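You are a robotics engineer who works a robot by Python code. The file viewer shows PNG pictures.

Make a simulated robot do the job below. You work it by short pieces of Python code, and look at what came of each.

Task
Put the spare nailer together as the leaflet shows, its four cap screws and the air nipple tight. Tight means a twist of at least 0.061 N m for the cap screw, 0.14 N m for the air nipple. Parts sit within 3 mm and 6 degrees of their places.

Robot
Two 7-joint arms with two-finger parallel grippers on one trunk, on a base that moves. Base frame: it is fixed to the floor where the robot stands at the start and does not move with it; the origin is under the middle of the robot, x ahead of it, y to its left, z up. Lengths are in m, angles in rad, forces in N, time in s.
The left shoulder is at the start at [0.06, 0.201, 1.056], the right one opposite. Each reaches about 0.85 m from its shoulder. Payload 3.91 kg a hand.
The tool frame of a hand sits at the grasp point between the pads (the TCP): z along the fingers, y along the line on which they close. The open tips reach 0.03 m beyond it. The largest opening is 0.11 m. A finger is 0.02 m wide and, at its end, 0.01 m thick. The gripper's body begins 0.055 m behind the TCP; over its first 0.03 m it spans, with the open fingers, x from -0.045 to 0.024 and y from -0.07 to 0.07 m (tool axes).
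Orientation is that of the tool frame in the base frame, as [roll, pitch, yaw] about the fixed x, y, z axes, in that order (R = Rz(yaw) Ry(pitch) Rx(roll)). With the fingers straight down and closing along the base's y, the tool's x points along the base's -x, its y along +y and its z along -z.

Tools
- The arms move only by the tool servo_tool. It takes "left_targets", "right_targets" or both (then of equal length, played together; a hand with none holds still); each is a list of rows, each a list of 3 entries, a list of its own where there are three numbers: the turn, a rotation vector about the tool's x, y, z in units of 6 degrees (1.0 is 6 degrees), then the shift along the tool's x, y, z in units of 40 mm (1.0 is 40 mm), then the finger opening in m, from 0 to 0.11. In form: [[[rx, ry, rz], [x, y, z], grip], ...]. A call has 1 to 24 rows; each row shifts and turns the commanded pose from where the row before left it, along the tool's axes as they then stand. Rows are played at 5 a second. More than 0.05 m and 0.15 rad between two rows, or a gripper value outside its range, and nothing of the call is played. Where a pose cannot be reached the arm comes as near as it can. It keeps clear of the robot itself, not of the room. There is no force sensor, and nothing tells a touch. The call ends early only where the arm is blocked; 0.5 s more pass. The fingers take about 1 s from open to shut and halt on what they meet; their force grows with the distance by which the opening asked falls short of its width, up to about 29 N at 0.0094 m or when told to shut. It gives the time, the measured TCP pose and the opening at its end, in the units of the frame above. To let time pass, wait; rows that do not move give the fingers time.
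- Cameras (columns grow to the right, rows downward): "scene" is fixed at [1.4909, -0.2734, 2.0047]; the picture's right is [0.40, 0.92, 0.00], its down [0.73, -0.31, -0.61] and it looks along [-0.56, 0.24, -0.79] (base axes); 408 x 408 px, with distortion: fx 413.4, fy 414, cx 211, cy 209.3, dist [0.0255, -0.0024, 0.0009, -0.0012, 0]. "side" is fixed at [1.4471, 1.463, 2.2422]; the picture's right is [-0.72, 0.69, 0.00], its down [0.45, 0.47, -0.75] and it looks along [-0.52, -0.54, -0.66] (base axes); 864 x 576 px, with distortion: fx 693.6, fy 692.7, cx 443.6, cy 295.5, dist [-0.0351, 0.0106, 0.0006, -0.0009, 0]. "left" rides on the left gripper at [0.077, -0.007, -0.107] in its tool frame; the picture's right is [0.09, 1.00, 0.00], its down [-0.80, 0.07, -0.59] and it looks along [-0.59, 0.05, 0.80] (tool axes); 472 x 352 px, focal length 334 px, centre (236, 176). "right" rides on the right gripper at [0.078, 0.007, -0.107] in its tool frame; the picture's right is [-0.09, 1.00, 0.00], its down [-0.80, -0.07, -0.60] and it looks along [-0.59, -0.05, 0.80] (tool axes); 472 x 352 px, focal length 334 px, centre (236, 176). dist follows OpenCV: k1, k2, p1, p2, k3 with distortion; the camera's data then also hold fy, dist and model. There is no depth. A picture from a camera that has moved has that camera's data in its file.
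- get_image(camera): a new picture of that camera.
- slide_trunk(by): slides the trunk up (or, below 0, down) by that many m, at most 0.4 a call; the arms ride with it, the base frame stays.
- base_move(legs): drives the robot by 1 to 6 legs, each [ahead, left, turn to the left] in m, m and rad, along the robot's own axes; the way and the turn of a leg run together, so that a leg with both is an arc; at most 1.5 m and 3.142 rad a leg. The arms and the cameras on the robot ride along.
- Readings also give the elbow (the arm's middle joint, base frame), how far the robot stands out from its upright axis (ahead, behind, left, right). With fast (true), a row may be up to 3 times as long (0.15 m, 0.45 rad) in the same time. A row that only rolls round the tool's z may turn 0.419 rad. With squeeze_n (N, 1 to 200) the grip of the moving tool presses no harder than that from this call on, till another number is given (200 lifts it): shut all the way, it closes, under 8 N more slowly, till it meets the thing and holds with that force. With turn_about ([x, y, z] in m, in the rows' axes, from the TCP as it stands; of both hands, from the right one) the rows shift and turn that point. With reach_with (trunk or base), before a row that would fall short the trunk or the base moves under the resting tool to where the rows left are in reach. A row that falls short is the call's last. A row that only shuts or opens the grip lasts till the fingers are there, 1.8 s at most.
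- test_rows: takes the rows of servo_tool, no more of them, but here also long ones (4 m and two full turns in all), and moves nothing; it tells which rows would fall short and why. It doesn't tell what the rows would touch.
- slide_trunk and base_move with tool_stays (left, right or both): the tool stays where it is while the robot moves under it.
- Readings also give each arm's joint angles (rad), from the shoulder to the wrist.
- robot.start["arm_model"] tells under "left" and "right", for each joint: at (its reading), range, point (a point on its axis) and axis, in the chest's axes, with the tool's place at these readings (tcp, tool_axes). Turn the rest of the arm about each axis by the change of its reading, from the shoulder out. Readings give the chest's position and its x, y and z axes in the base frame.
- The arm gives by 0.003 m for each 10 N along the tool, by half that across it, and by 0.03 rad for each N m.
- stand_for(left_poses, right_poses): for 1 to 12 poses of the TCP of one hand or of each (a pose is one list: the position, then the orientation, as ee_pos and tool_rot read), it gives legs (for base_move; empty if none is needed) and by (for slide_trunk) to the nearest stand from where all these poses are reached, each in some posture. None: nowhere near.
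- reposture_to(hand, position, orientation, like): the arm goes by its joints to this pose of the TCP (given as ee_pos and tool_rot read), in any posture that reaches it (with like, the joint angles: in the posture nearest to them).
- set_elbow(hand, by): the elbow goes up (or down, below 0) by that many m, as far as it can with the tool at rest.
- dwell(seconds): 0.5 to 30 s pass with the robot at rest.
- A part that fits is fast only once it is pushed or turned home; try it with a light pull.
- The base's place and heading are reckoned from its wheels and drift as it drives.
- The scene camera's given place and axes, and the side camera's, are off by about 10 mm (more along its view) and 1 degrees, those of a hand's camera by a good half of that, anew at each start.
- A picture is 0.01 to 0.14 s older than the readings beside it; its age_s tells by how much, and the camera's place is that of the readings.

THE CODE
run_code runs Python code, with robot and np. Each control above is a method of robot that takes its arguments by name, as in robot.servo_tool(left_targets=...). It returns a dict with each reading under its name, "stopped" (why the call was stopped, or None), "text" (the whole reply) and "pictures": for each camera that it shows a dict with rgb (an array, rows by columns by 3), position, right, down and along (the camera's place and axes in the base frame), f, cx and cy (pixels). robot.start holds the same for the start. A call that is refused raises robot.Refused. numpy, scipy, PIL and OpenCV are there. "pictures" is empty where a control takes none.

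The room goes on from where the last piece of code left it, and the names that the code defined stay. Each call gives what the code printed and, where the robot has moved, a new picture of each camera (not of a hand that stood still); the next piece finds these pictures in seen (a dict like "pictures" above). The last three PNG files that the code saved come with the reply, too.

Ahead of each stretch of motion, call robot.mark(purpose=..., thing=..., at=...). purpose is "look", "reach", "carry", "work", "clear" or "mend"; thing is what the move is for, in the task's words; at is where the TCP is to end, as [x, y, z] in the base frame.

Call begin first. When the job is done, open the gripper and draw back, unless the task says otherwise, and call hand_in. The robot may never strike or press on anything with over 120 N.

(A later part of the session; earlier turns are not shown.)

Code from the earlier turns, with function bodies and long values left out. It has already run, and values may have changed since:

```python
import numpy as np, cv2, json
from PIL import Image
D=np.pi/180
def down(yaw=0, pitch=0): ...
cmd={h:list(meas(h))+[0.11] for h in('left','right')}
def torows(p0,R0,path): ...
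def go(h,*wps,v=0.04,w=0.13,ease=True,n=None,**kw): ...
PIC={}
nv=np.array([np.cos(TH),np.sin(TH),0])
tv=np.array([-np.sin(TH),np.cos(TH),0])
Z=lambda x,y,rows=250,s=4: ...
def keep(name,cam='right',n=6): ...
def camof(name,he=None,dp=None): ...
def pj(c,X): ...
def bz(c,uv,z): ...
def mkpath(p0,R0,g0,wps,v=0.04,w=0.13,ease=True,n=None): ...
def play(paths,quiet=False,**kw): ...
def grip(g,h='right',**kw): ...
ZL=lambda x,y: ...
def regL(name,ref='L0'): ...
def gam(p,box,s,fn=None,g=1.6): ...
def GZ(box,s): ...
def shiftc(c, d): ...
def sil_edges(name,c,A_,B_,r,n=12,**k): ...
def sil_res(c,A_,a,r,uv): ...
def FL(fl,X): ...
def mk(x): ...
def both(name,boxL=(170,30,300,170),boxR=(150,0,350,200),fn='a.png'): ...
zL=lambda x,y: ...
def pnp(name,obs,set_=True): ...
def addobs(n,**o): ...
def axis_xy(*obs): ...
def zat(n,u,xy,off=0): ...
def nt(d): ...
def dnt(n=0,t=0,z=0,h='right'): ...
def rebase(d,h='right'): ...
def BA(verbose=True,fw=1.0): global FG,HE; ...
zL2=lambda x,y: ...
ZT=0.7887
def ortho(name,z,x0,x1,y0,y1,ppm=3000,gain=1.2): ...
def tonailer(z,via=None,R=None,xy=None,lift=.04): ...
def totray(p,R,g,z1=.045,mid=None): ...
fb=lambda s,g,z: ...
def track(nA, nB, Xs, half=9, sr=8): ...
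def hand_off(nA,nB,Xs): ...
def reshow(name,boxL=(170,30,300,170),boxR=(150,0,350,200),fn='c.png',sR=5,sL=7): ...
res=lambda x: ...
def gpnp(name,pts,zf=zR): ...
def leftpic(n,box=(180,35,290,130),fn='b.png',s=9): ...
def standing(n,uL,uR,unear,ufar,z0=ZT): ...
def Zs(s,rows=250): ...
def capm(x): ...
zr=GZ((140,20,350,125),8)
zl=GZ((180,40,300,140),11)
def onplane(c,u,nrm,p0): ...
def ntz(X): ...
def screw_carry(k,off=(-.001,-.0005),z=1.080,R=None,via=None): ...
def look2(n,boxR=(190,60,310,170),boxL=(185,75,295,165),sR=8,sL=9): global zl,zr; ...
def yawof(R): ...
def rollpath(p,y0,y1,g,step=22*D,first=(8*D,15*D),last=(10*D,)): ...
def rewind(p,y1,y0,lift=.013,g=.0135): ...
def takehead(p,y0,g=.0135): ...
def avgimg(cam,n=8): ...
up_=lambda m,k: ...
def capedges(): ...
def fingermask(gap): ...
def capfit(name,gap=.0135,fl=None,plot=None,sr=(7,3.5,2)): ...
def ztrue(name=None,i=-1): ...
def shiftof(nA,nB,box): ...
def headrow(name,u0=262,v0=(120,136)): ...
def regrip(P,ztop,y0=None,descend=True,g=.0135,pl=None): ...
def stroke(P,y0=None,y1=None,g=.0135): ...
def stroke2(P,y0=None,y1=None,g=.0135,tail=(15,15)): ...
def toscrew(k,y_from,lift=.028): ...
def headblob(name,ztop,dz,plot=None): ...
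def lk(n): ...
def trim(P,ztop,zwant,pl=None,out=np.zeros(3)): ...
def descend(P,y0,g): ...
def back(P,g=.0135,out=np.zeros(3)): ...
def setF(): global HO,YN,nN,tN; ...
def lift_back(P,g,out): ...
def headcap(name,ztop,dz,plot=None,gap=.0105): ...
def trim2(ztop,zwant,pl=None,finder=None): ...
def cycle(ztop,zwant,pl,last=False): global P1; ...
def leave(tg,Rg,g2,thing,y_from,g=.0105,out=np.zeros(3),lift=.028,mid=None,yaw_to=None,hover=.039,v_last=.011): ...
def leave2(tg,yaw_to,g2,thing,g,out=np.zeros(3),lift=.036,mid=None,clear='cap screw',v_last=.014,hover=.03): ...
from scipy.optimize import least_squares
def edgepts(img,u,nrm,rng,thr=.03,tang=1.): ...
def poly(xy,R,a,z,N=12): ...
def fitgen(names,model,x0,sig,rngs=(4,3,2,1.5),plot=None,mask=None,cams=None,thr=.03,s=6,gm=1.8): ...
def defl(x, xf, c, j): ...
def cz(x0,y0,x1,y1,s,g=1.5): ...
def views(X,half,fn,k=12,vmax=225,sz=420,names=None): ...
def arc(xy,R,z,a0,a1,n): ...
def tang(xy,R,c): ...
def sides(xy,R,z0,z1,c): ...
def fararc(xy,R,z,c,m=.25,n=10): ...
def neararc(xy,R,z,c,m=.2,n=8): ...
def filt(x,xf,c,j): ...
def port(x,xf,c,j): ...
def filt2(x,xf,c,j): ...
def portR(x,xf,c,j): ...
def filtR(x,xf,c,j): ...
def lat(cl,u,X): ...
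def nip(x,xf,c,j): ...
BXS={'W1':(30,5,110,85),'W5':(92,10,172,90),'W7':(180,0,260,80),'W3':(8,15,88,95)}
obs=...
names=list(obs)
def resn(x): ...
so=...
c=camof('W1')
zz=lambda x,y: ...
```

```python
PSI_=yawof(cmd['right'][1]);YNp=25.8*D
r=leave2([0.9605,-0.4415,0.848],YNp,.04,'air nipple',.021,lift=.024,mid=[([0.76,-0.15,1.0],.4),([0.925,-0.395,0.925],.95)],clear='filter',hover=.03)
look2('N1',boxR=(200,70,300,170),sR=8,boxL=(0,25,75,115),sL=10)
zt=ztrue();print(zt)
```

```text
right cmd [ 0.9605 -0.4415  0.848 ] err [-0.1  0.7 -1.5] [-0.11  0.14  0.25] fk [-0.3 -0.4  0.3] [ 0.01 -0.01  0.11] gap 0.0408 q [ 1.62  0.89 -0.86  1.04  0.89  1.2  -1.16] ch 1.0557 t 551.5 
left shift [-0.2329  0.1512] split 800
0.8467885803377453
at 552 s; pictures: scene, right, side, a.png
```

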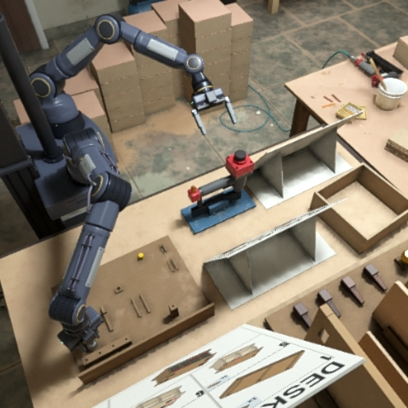

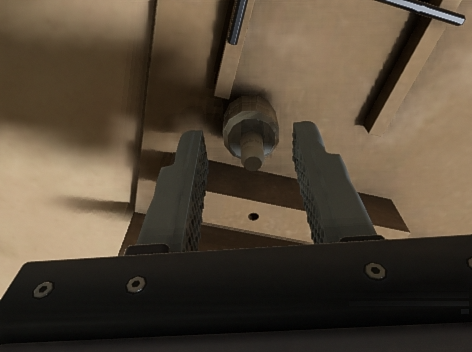

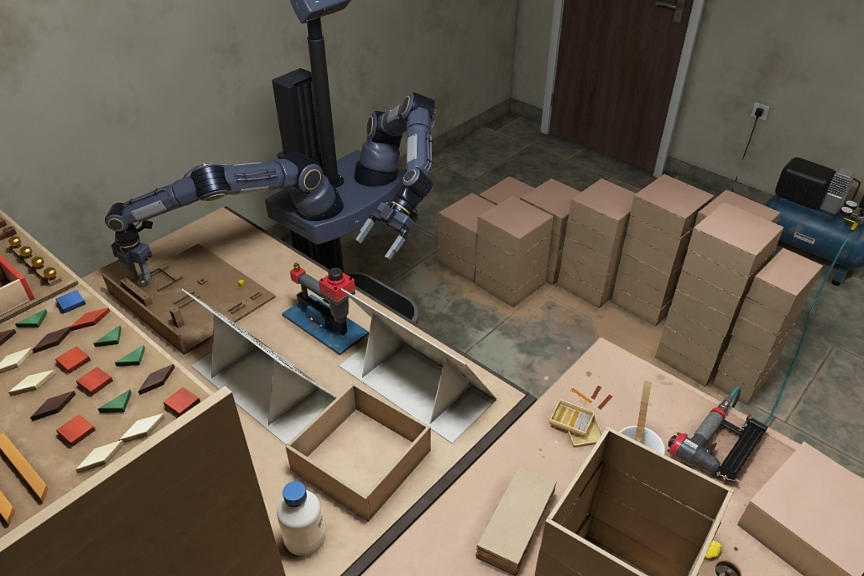

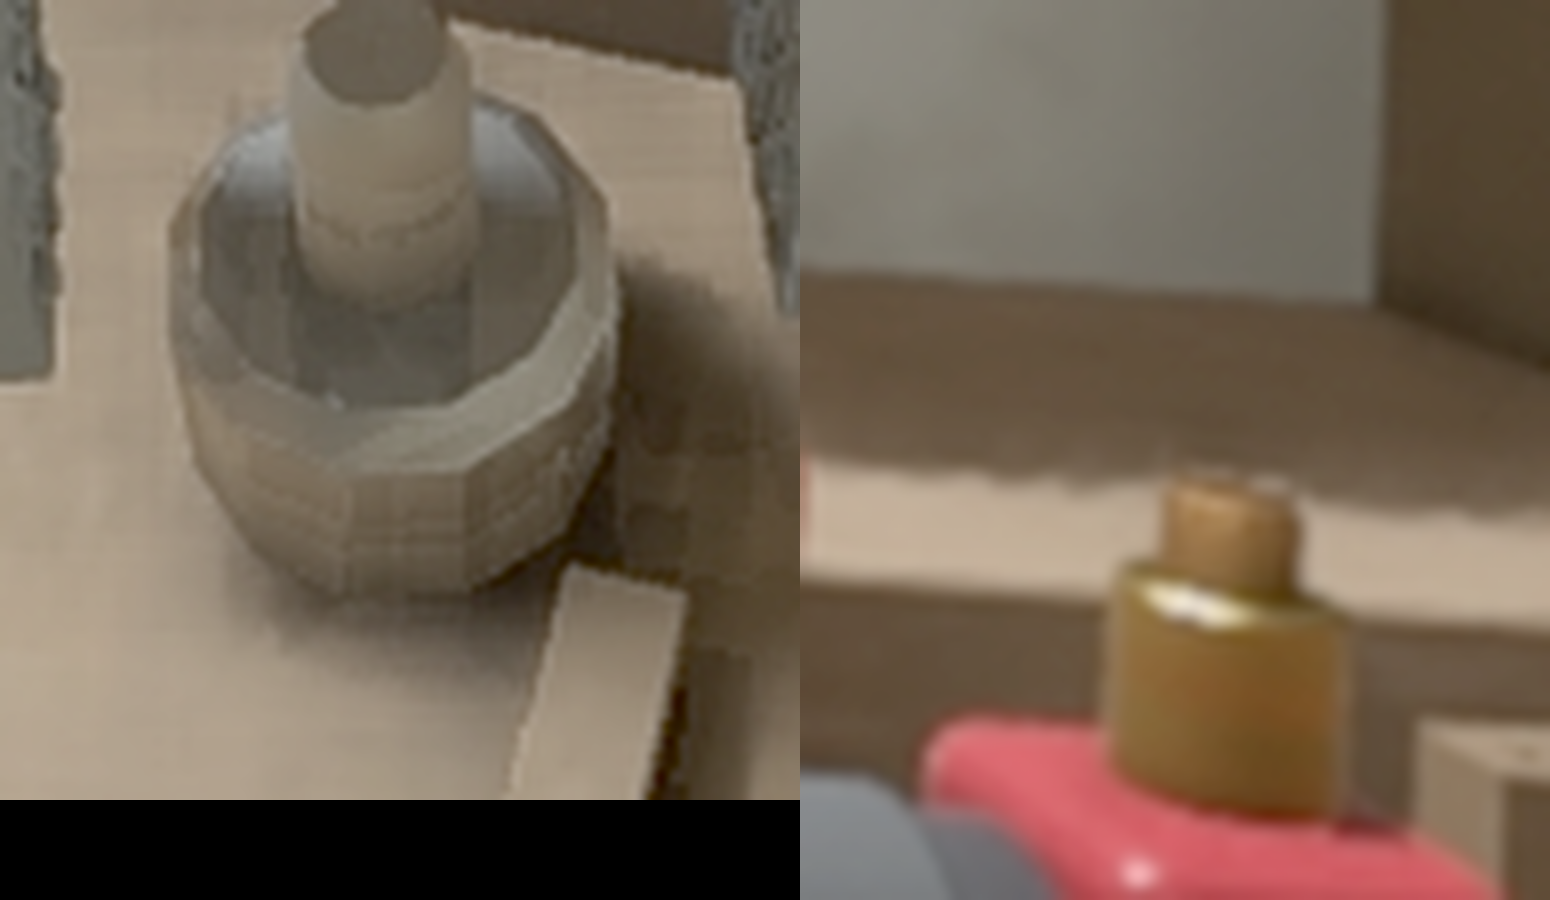

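```python
def nip2(x,xf,c,j):
    R1,R2,a,z1,z2,rs,z3,zb=x[:8];xy=x[8:10];S=[];xyf=xf[8:10]
    T=poly(xy,R1,a,z1);M=poly(xy,R2,a,z2);B=poly(xy,R2,a,zb);v=c[0][:2]-xyf
    for k in range(12):
        an=xf[2]+(k+.5)*np.pi/6;cs=(v@[np.cos(an),np.sin(an)]-xf[1])/np.linalg.norm(v)
        if cs>-.8: S.append((T[k],T[k+1]))
        if cs>.15: S.append((B[k],B[k+1]))
        if -.8<cs: S.append((M[k],M[k+1]))
    S+=sides(xy,rs,z1+.002,z3-.003,c)+arc(xy,.0041,z3,0,2*np.pi,12)
    return S
c=camof('N1',dp=np.r_[0,0,zt-cmd['right'][0][2],0,0,0])
ob=dict(T=[(205,215),(208,300),(250,375),(335,408),(447,405),(530,355),(573,272),(568,185)],M=[(170,228),(170,325),(350,470),(465,470),(560,410),(620,310),(607,205)],B=[(345,592),(465,590),(560,548),(250,555)],S=[(372,45)])
def resn(x):
    o=[];xy=x[6:8]
    for k,P in dict(T=poly(xy,x[0],x[2],x[3]),M=poly(xy,x[1],x[2],x[4]),B=poly(xy,x[1],x[2],ZT),S=np.array([[*xy,x[5]]])).items():
        U=pj(c,P)
        for u in ob[k]:
            d=U-zr(*u);o+=list(d[np.argmin((d**2).sum(1))])
    return np.array(o)
so=least_squares(resn,[.012,.0145,10*D,.8115,.808,.832,.9605,-.4415],x_scale=1e-3,loss='soft_l1',f_scale=.5);print(np.round(so.x,4),so.x[2]/D,so.fun.std());s=so.x
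x=fitgen(['N1'],nip2,[s[0],s[1],s[2],s[3],s[4],.0054,s[5],ZT,s[6],s[7]],[.0005,.0005,.05,.002,.002,.0005,.002,.0001,.002,.002],plot='a.png',rngs=(2,1.5,1.2),cams=[c]);print(np.round(x,4),x[2]/D);XN=x
print(cmd['right'][1].T@(np.r_[x[8:10],0]-np.r_[cmd['right'][0][:2],0])*1e3)
for u in [(568,565),(685,592)]: print(cmd['right'][1].T@(bz(c,zr(*u),.7967)-np.r_[x[8:10],.7967])*1e3)
```

```text
[ 0.0117  0.0144  0.1572  0.8111  0.8078  0.833   0.9605 -0.4398] 9.005107187278956 0.6162141967294895
n 156 inl 139
[ 0.0119  0.0146  0.1778  0.8114  0.8078  0.0053  0.8326  0.7887  0.9606 -0.4397] 10.185055500682994
[-0.8871  1.5696  0.    ]
[16.1712 -9.796   0.    ]
[ 18.6314 -16.8925   0.    ]
at 552 s; pictures: a.png
```

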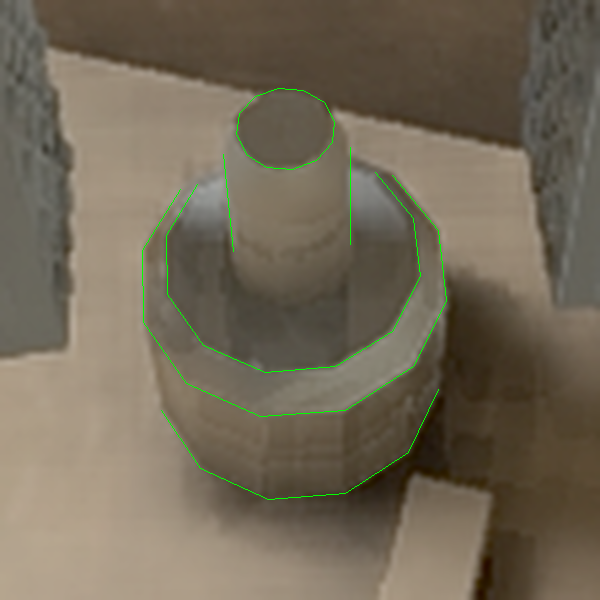

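```python
YNp=25*D
robot.mark(purpose='reach',thing='air nipple',at=[0.9605,-0.4399,0.8245])
r=go('right',([0.9605,-0.4399,0.839],down(YNp),.037),([0.9605,-0.4399,0.8245],None,.036),v=[.006,.006])
def nipfit(n,zb,a,xy,dz=None,plot='a.png',free=.0001,rngs=(3,2,1.5,1.2)):
    dz=ztrue()-cmd['right'][0][2] if dz is None else dz
    c=camof(n,dp=np.r_[0,0,dz,0,0,0]);h=zb-ZT
    def m(x,xf,c,j):
        g=lambda x:np.r_[XN[0],XN[1],x[0],XN[3]+h+x[1],XN[4]+h+x[1],XN[5],XN[6]+h+x[1],zb+x[1],x[2],x[3]]
        return nip2(g(x),g(xf),c,j)
    x=fitgen([n],m,[a,0,*xy],[.08,free,.002,.002],plot=plot,rngs=rngs,cams=[c])
    p,R=PIC[n]['cmd'][:2];o=R.T@(np.r_[x[2:4],zb+x[1]]-p-[0,0,dz])*1e3
    print(n,'xy',np.round(x[2:4],4),'zb %.4f'%(zb+x[1]),'in hand',np.round(o,2),'flat vs hand %.1f'%(((x[0]-yawof(R))/D)%30-15));return x,o
keep('N2',n=8);x,o=nipfit('N2',ZT,10*D,[.9605,-.4399]);print(ztrue())
```

```text
right cmd [ 0.9605 -0.4399  0.8245] err [ 0.4  0.7 -0.6] [0.08 0.04 0.3 ] fk [-1.1 -0.4  0.6] [0.24 0.11 0.17] gap 0.0362 q [ 1.62  0.93 -0.84  1.04  0.91  1.17 -1.15] ch 1.0557 t 553.1 
n 178 inl 156
N2 xy [ 0.961  -0.4399] zb 0.7887 in hand [-0.45 -0.22 35.17] flat vs hand 0.1
0.8238879191002499
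at 553 s; pictures: scene, right, side, a.png
```

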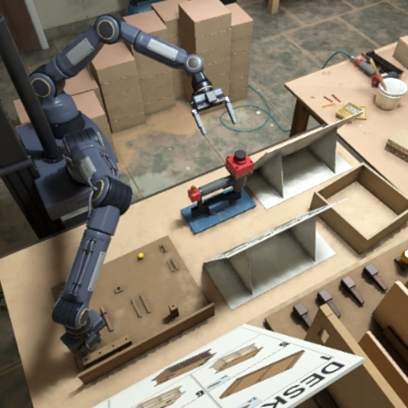

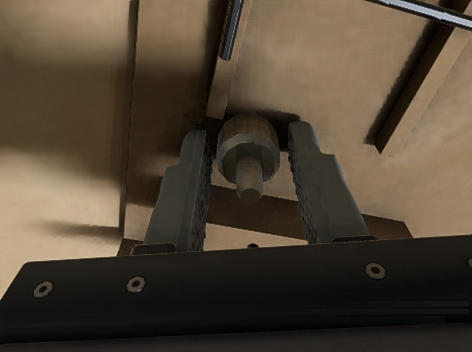

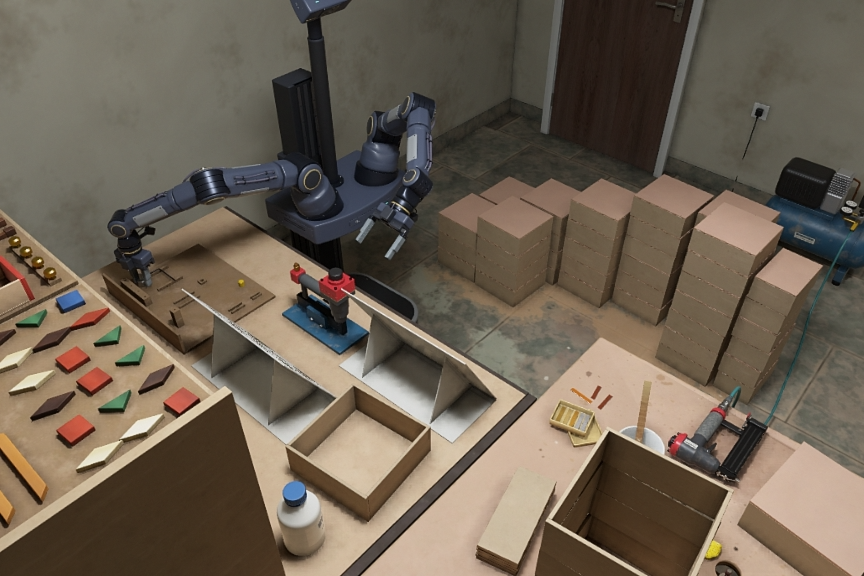

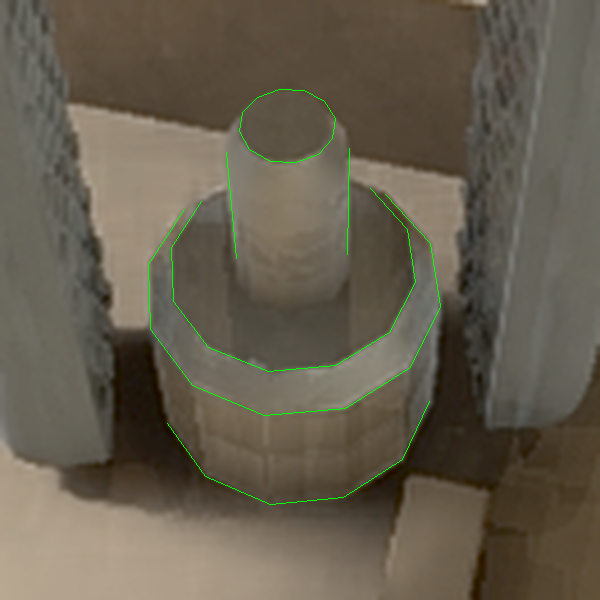

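```python
r=grip(0.,squeeze_n=15);keep('N3',n=6);x,o=nipfit('N3',ZT,10*D,[.961,-.4399],plot=None);HN=o.copy()
robot.mark(purpose='carry',thing='air nipple',at=[0.6505,0.0118,0.99])
Y0=212*D
W=[(dnt(0,0,45),None),([0.90,-0.36,0.94],down(55*D)),([0.76,-0.15,1.015],down(125*D)),([0.655,0.006,1.04],down(200*D)),([0.6505,0.0118,1.024],down(Y0)),([0.6505,0.0118,1.0095],None)]
pa=mkpath(*cmd['right'],W,[.018,.045,.045,.04,.012,.008],.14,True,None);print(len(pa))
idx=np.linspace(0,len(pa)-1,24).astype(int);t=robot.test_rows(right_targets=torows(cmd['right'][0],cmd['right'][1],[pa[i] for i in idx]));print(t['text'][:600])
```

```text
right cmd [ 0.9605 -0.4399  0.8245] err [-0.1  0.5 -0.2] [0.01 0.19 0.19] fk [-0.7 -0.2  1.9] [0.09 0.06 0.29] gap 0.0282 q [ 1.62  0.93 -0.84  1.04  0.91  1.17 -1.15] ch 1.0557 t 554.2 
n 167 inl 144
N3 xy [ 0.9606 -0.4394] zb 0.7898 in hand [-0.3   0.46 34.95] flat vs hand -0.1
29
every row is in reach
at 554 s; pictures: scene, right, side
```

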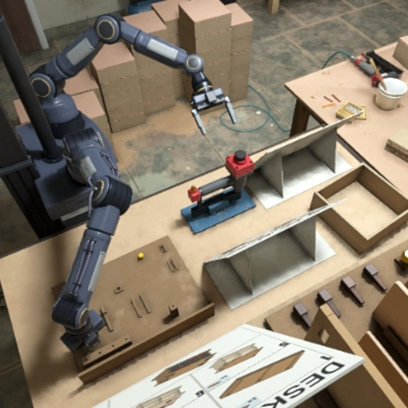

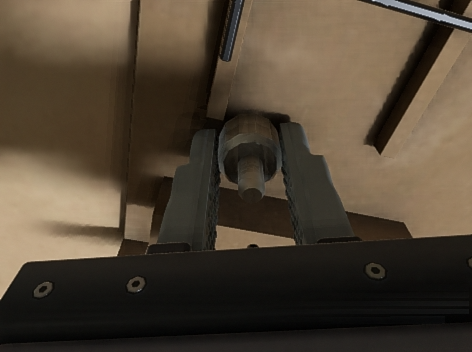

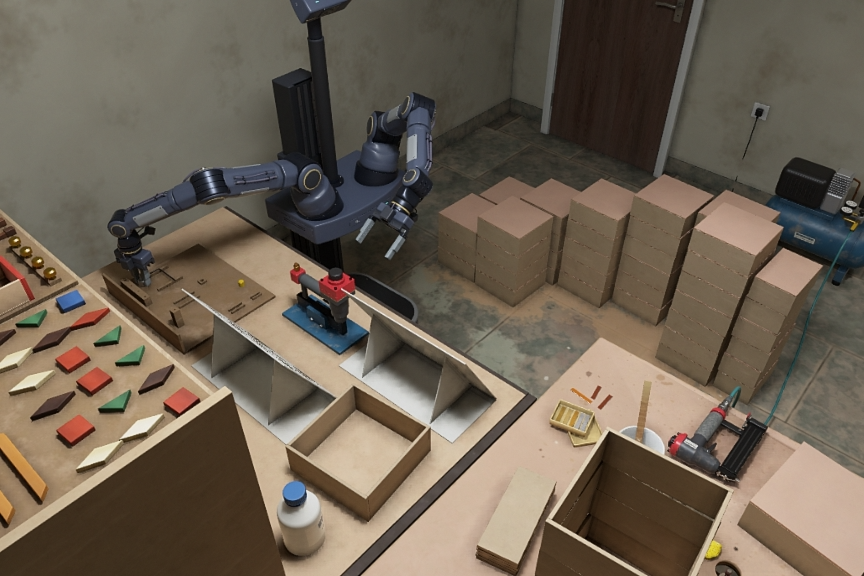

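```python
r=play({'right':pa})
print(ztrue())
look2('N4',boxR=(195,50,305,210),sR=6,boxL=(0,30,75,125),sL=10)
```

```text
right cmd [0.6505 0.0118 1.0095] err [-1.3 -1.3 -0.4] [0.02 0.15 0.09] fk [-1.4 -2.5 -0.4] [0.11 0.06 0.15] gap 0.0282 q [ 0.26  0.09 -0.4   1.81 -0.28  1.05 -2.56] ch 1.0576 t 560.8 
1.0094694582136554
left shift [-0.3853  0.2311] split 660
at 561 s; pictures: scene, right, side, a.png
```

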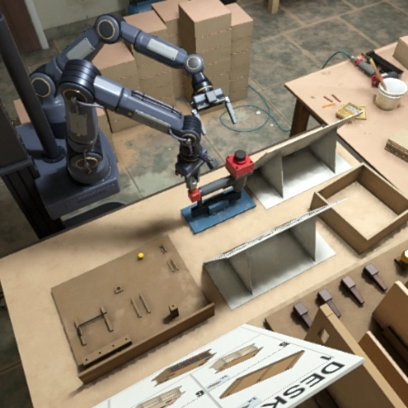

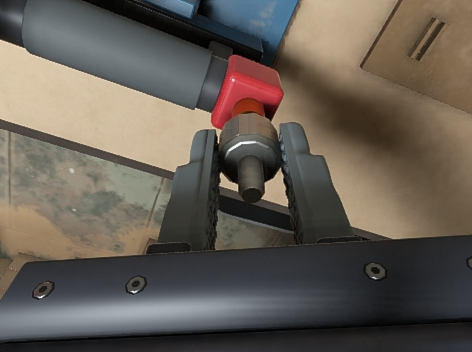

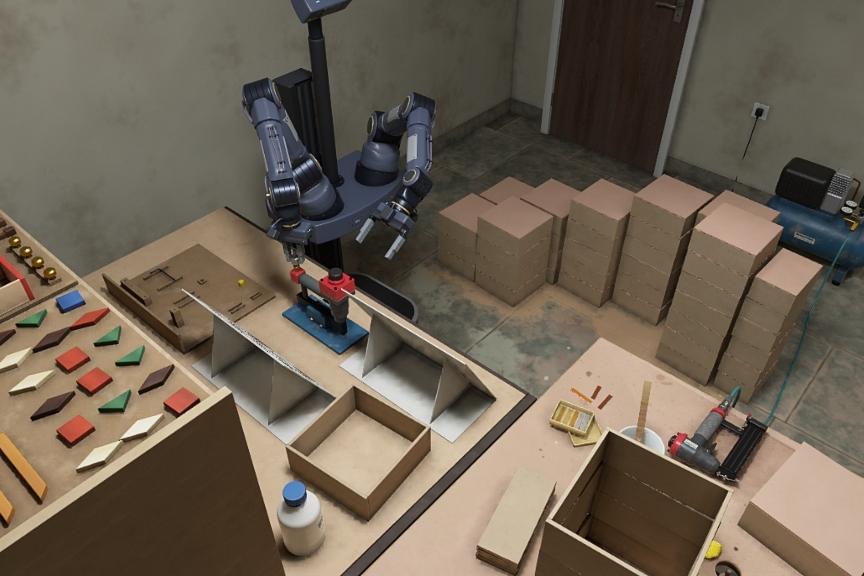

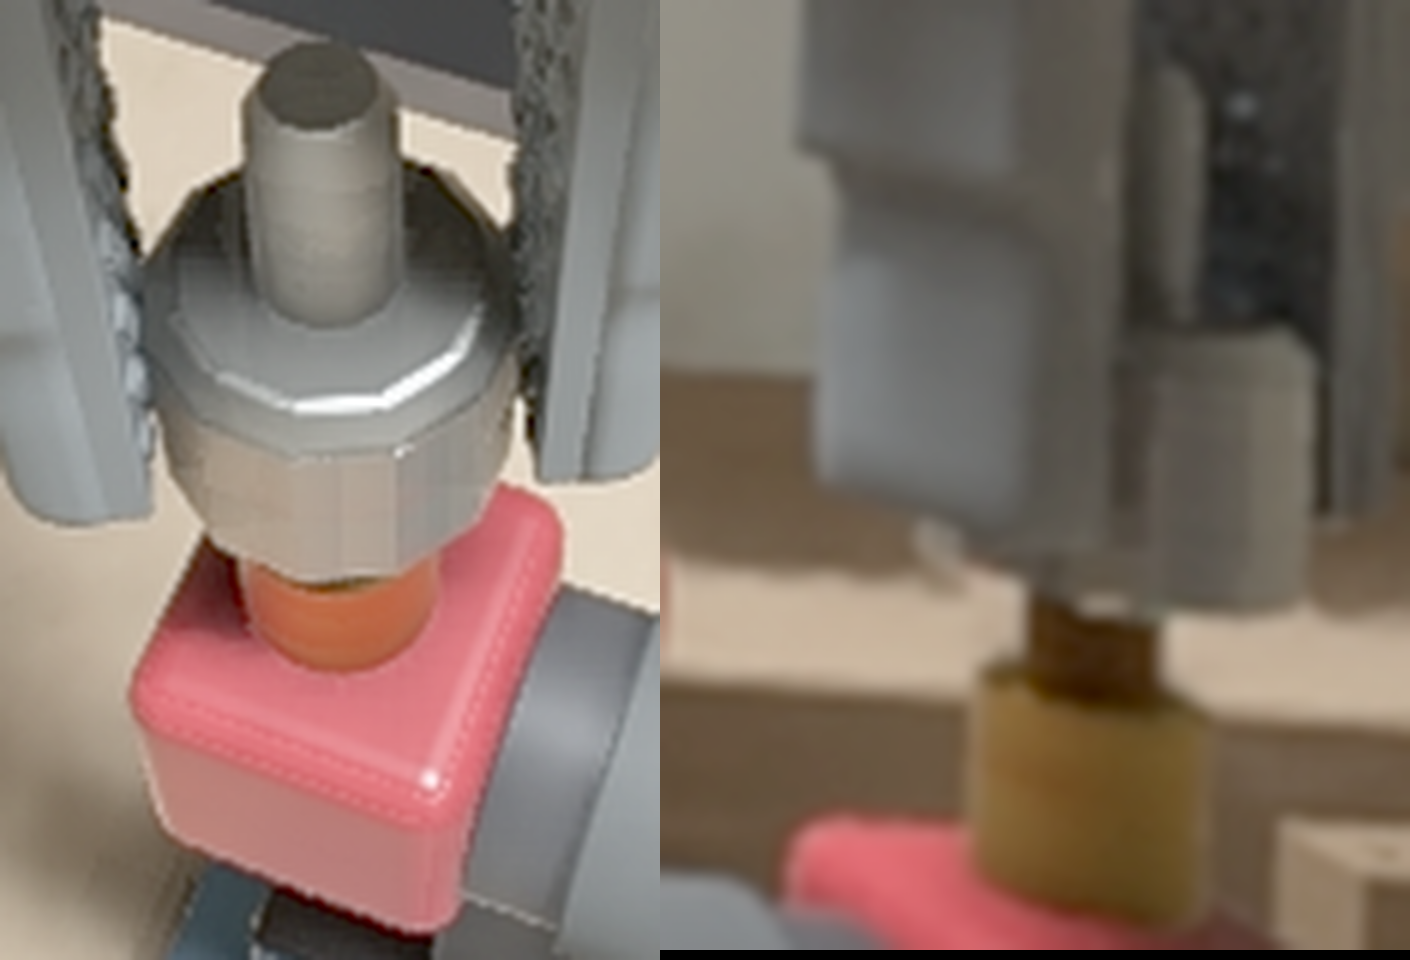

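```python
def portB(x,xf,c,j):
    R,z0=x[:2];xy=x[2:4]
    return sides(xy,R,z0+.0005,z0+.009,c)+neararc(xy,R,z0,c,m=.05)+neararc(xy,R,.9602,c,m=.75,n=4)
x,o=nipfit('N4',cmd['right'][0][2]-.0352,Y0+15*D,cmd['right'][0][:2],dz=0,plot='b.png');xy_n=x[2:4]
xp=fitgen(['N4'],portB,[.0087,.9435,.6515,.013],[.0003,.0015,.003,.003],plot='c.png',rngs=(3,2,1.5,1.2));print('port',np.round(xp,4),'port-nipple',np.round((xp[2:4]-xy_n)*1e3,2))
cl=camof('LN4');P=np.r_[xp[2:4],0];Fq=np.r_[xy_n,0]
for nm,u,X in [('nip',zl(1112,555),Fq),('nipL',zl(915,540),Fq),('nipR',zl(1312,560),Fq),('port mid',zl(1089,800),P),('portL',zl(970,760),P),('portR',zl(1209,800),P),('port top',zl(1093,690),P)]: print(nm,lat(cl,u,X))
```

```text
n 179 inl 119
N4 xy [0.6503 0.0111] zb 0.9743 in hand [-0.5   0.48 35.17] flat vs hand 1.5
n 30 inl 27
port [0.0095 0.9409 0.6493 0.0104] port-nipple [-1.04 -0.75]
nip (np.float64(-0.0030433517629968074), np.float64(0.9742898930456839), array([0.4188, 0.9081]))
nipL (np.float64(0.012012407575570726), np.float64(0.9724508475880305), array([0.4188, 0.9081]))
nipR (np.float64(-0.0175051200737666), np.float64(0.9769247291740182), array([0.4188, 0.9081]))
port mid (np.float64(-0.0011669485222076156), np.float64(0.9528722325388548), array([0.4217, 0.9067]))
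portL (np.float64(0.007952502079170134), np.float64(0.9541317047416519), array([0.4217, 0.9067]))
portR (np.float64(-0.009917854433249714), np.float64(0.9550661211920574), array([0.4217, 0.9067]))
port top (np.float64(-0.0010385058811991966), np.float64(0.9624402114635794), array([0.4217, 0.9067]))
at 561 s; pictures: b.png, c.png
```

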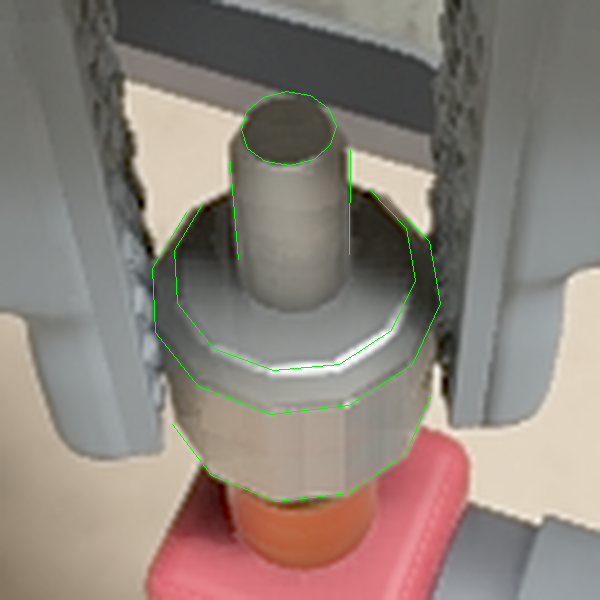

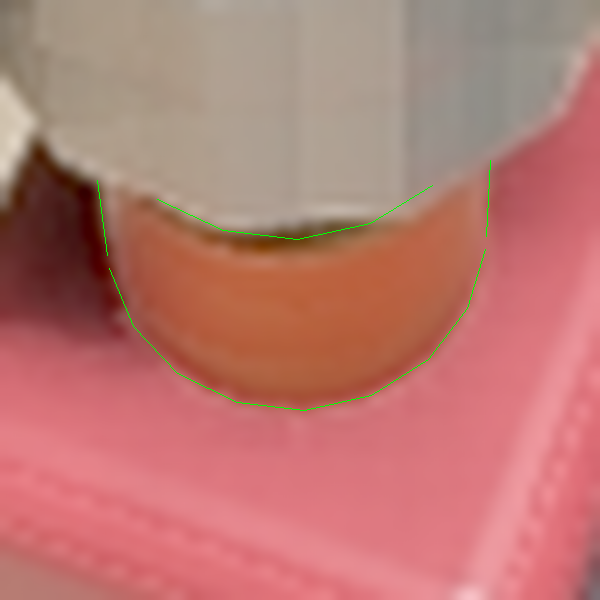

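```python
p=cmd['right'][0]+np.array([.65,.3,0])*1e-3
r=go('right',(p+[0,0,-.003],None),([p[0],p[1],0.9915],None),v=[.003,.004])
print('bottom %.4f'%(ztrue()-.0352))
look2('N5',boxR=(195,50,305,210),sR=6,boxL=(0,20,75,115),sL=10)
print(shiftof('N4','N5',(232,140,268,205)))
```

```text
right cmd [0.6512 0.0121 0.9915] err [ 0.  -1.8  3.7] [0.08 0.05 0.09] fk [-0.3 -2.4  3.4] [0.14 0.05 0.11] gap 0.0282 q [ 0.28  0.11 -0.41  1.83 -0.26  1.   -2.57] ch 1.0557 t 562.2 
bottom 0.9592
left shift [-0.4394  0.148 ] split 660
(array([-0.25,  0.14]), 0.854)
at 562 s; pictures: scene, right, side, a.png
```

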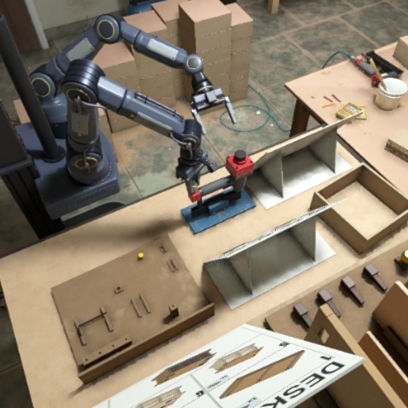

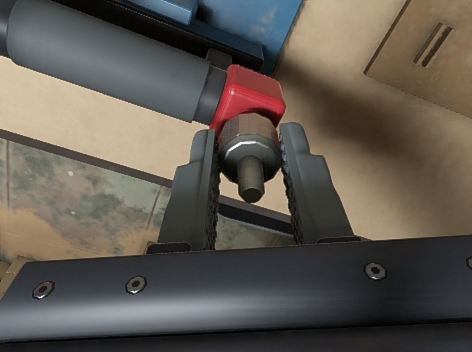

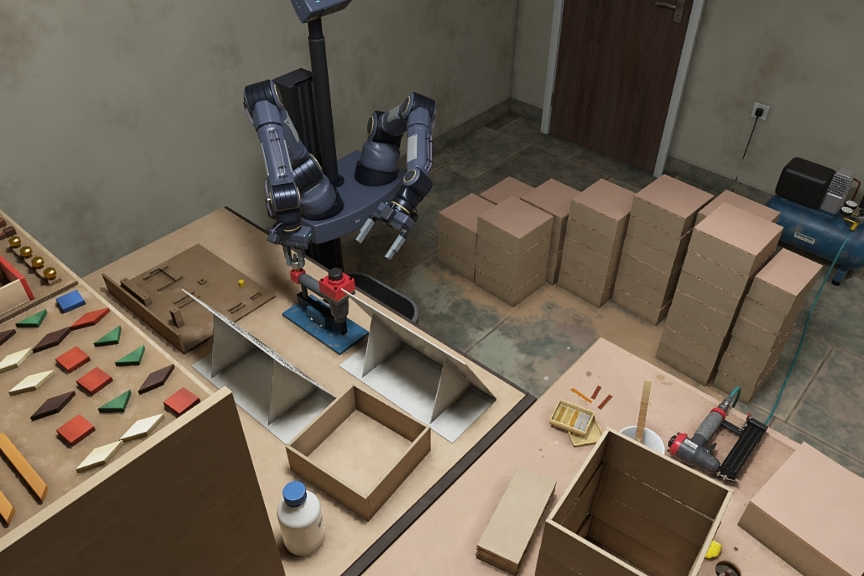

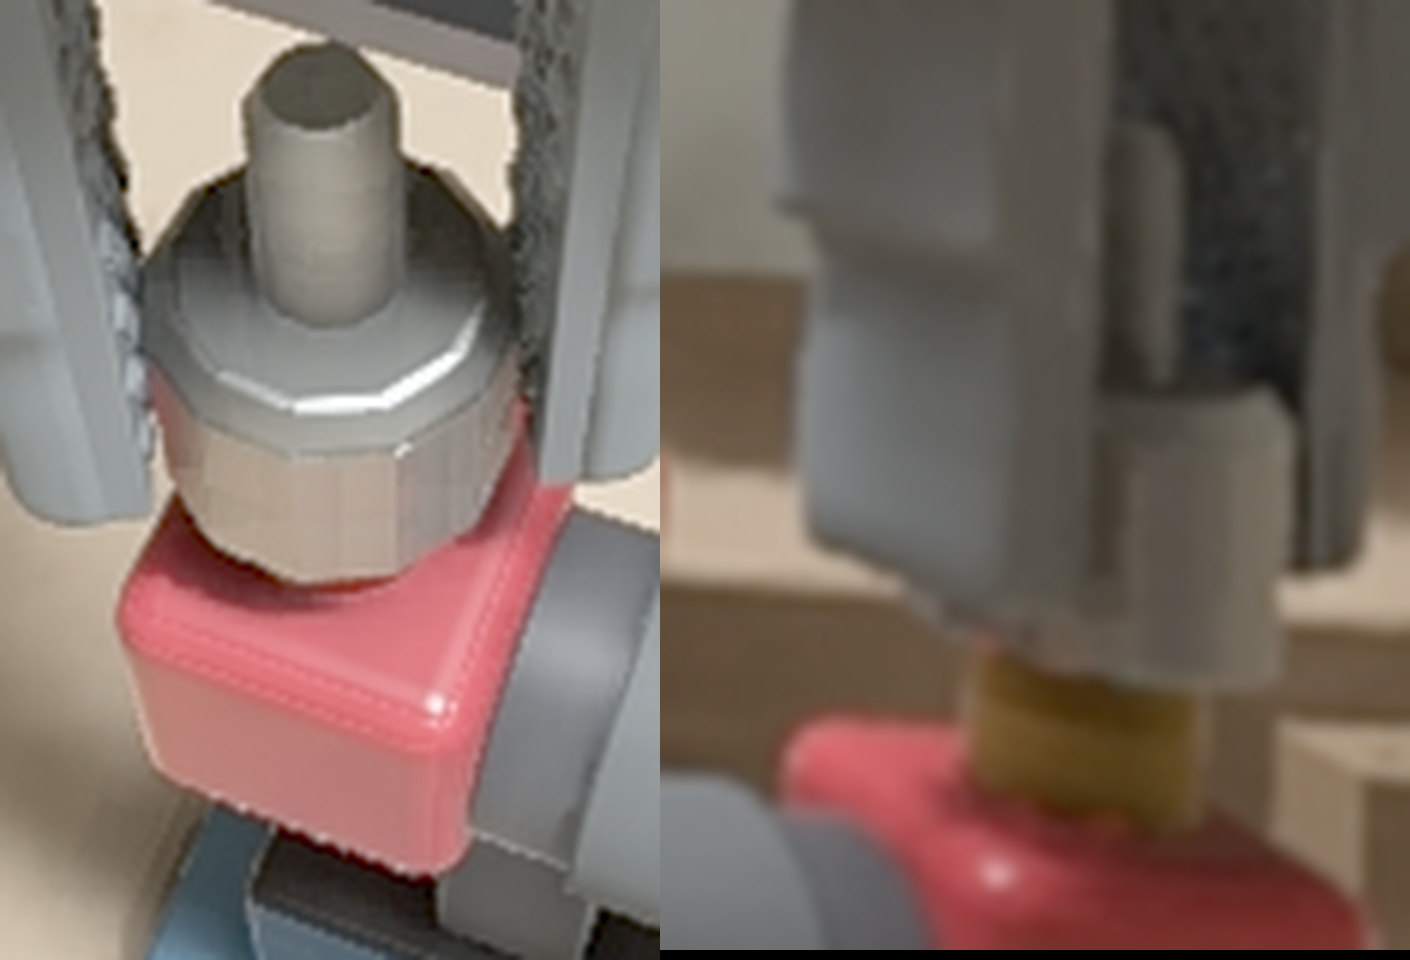

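```python
robot.mark(purpose='work',thing='air nipple',at=list(cmd['right'][0]))
PN=cmd['right'][0].copy();YC=[Y0]
def turn(deg,name,dz=0,step=20,first=(8*D,15*D),last=(10*D,)):
    p=cmd['right'][0].copy();y0=YC[0];y1=y0-deg*D;pa=[]
    if dz: p=p+[0,0,dz*1e-3];y0=y0-6*D;pa=[(p,down(y0),0.)]
    pa+=rollpath(p,y0,y1,0.,step=step*D,first=first,last=last)
    r=play({'right':pa});YC[0]=y1
    print('yaw %.0f bottom %.4f'%(y1/D,ztrue()-.0352))
    look2(name,boxR=(195,50,305,210),sR=6,boxL=(0,20,75,115),sL=10)
    d=regL('L'+name)[0]-regL('LN4')[0]
    print('block',shiftof('LN4','L'+name,(18,14,62,34))[0]-d,'cap',shiftof('LN4','L'+name,(185,70,205,105))[0]-d)
    return r
r=turn(120,'N6')
```

```text
right cmd [0.6512 0.0121 0.9915] err [-2.1 -1.6  1.9] [0.05 0.21 0.45] fk [-0.8 -2.6  3. ] [0.11 0.15 0.32] gap 0.0282 q [ 0.14  0.12 -0.56  1.83 -0.24  1.   -0.51] ch 1.0556 t 564.2 
yaw 92 bottom 0.9581
left shift [-0.2508  0.1004] split 660
block [-0.0145  0.4708] cap [ 0.2455 -0.0392]
at 564 s; pictures: scene, right, side, a.png
```

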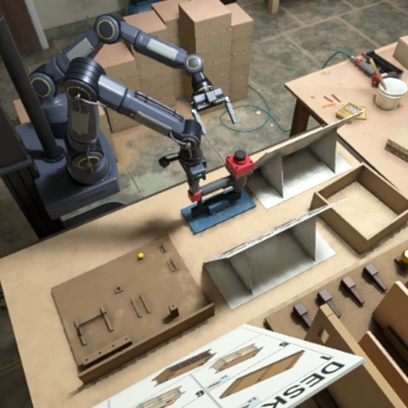

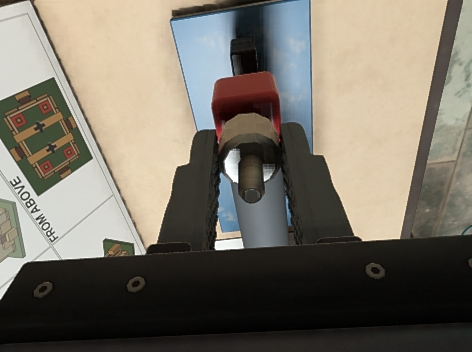

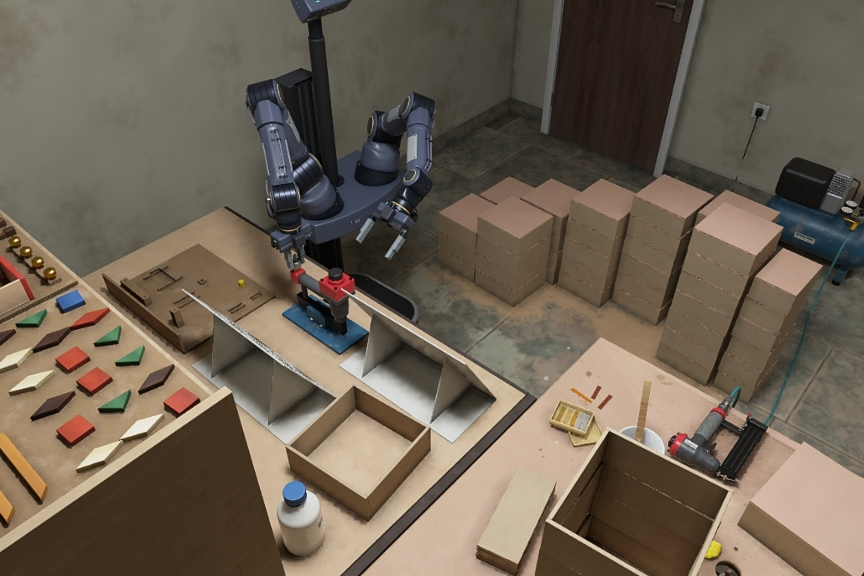

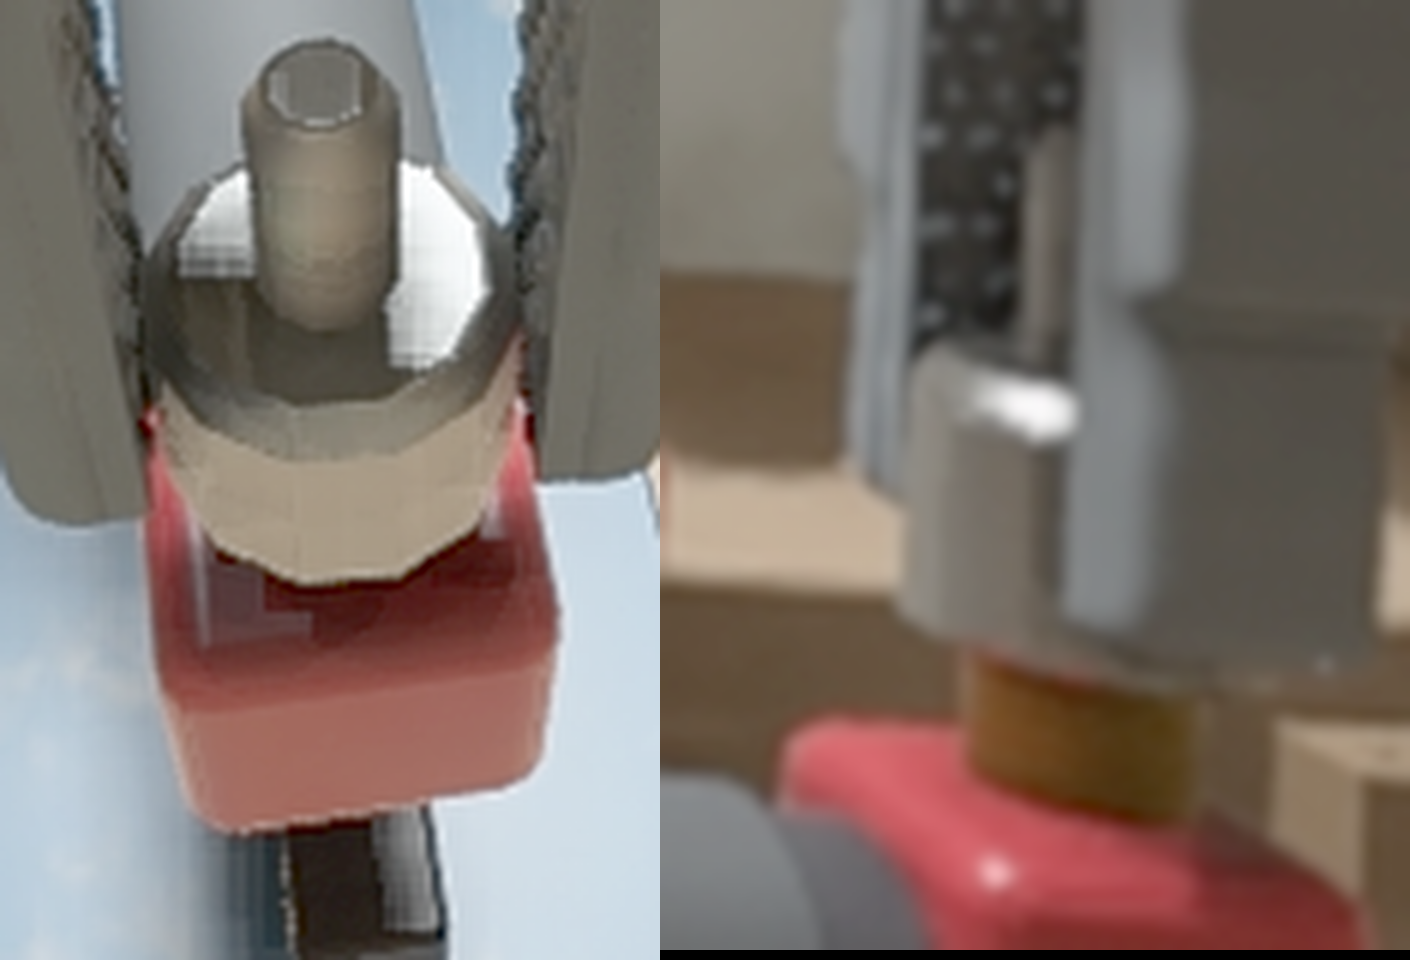

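```python
r=turn(120,'N7')
```

```text
right cmd [0.6512 0.0121 0.9915] err [-1.4 -1.7  2.3] [0.02 0.12 0.58] fk [-0.8 -2.2  1.8] [0.03 0.23 0.49] gap 0.0282 q [-0.12  0.16 -0.87  1.83 -0.16  0.98  1.52] ch 1.0558 t 566.1 
yaw -28 bottom 0.9578
left shift [-0.4607  0.0168] split 660
block [0.2054 0.5544] cap [ 0.3554 -0.0256]
at 566 s; pictures: scene, right, side, a.png
```

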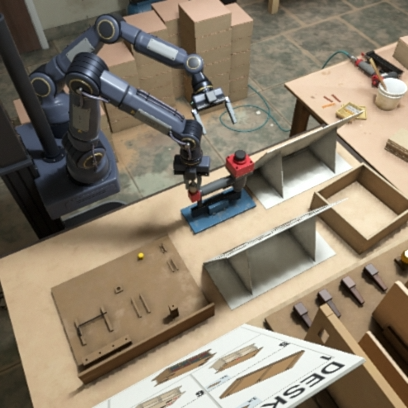

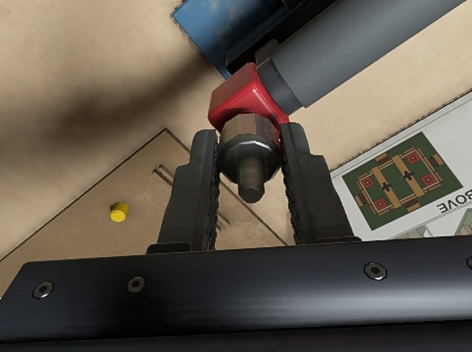

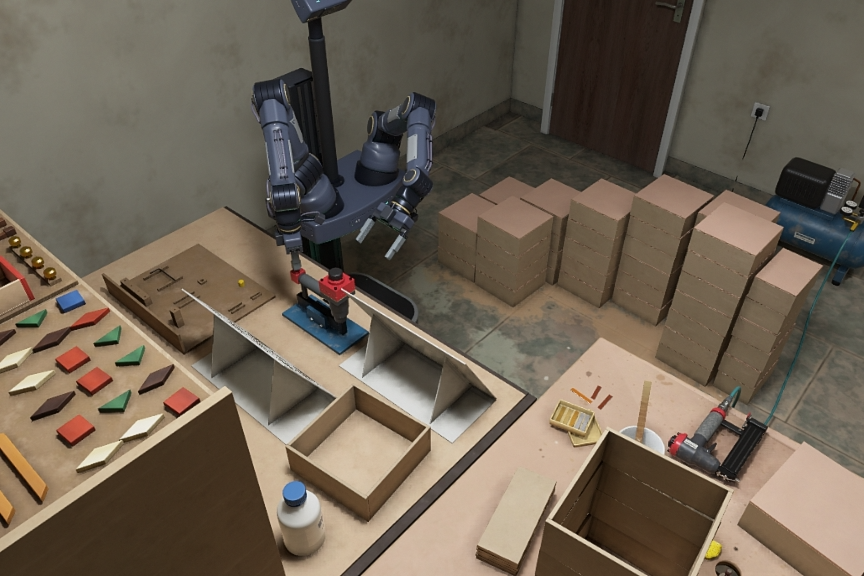

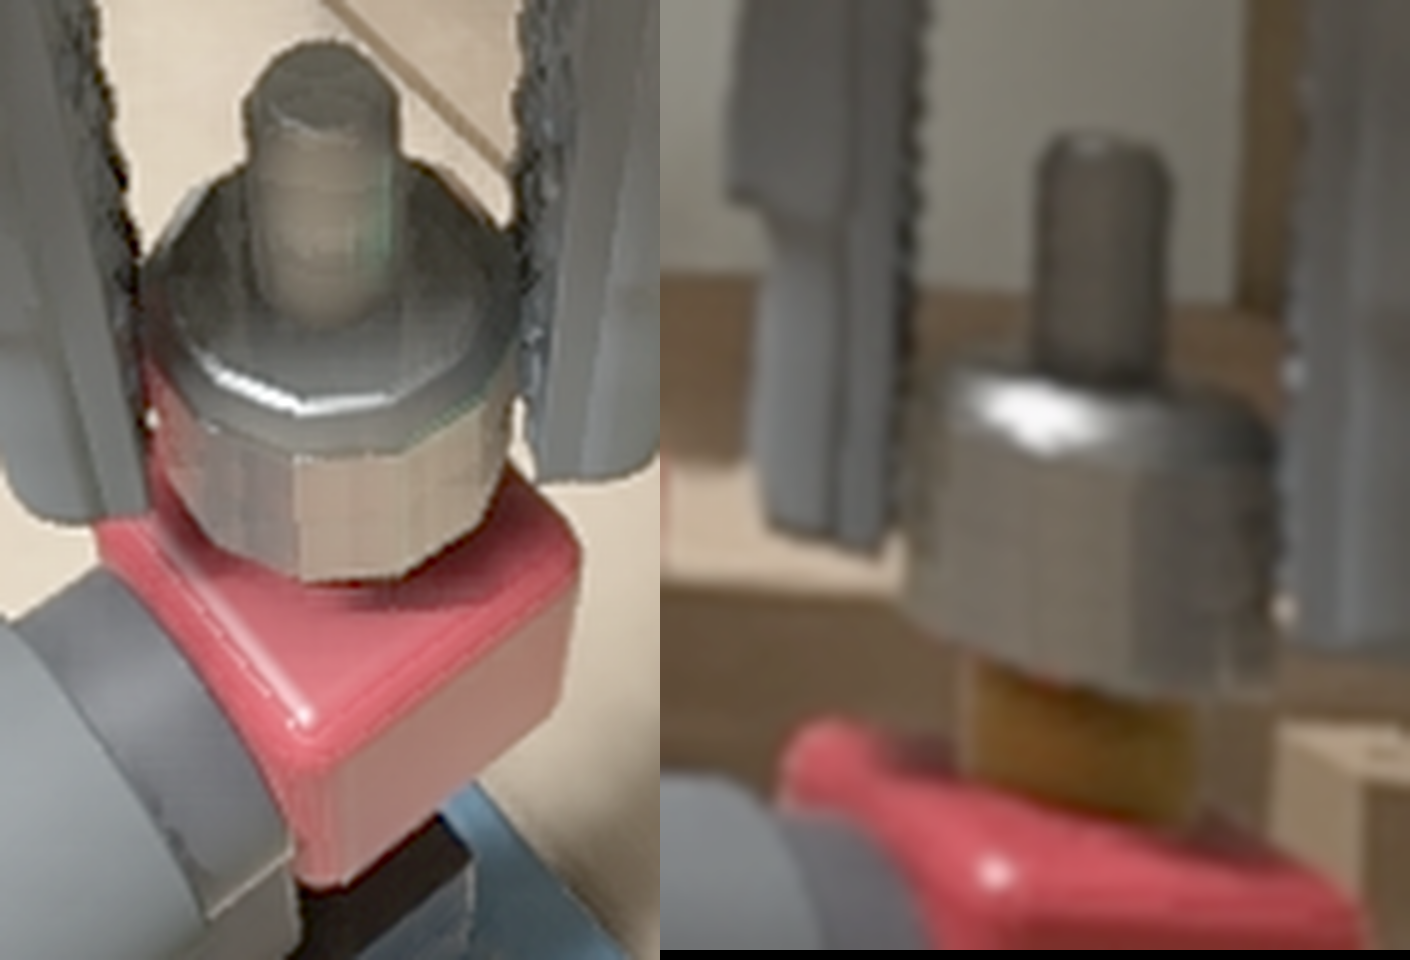

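```python
r=turn(70,'N8')
```

```text
right cmd [0.6512 0.0121 0.9915] err [-1.  -1.6  1.9] [0.15 0.25 0.51] fk [-1.  -1.9  1.4] [0.25 0.43 0.54] gap 0.0282 q [-0.32  0.22 -1.13  1.83 -0.05  0.97  2.64] ch 1.0576 t 567.4 
yaw -98 bottom 0.9583
left shift [-0.389   0.1388] split 660
block [-0.1462  0.1424] cap [0.1438 0.0224]
at 567 s; pictures: scene, right, side, a.png
```

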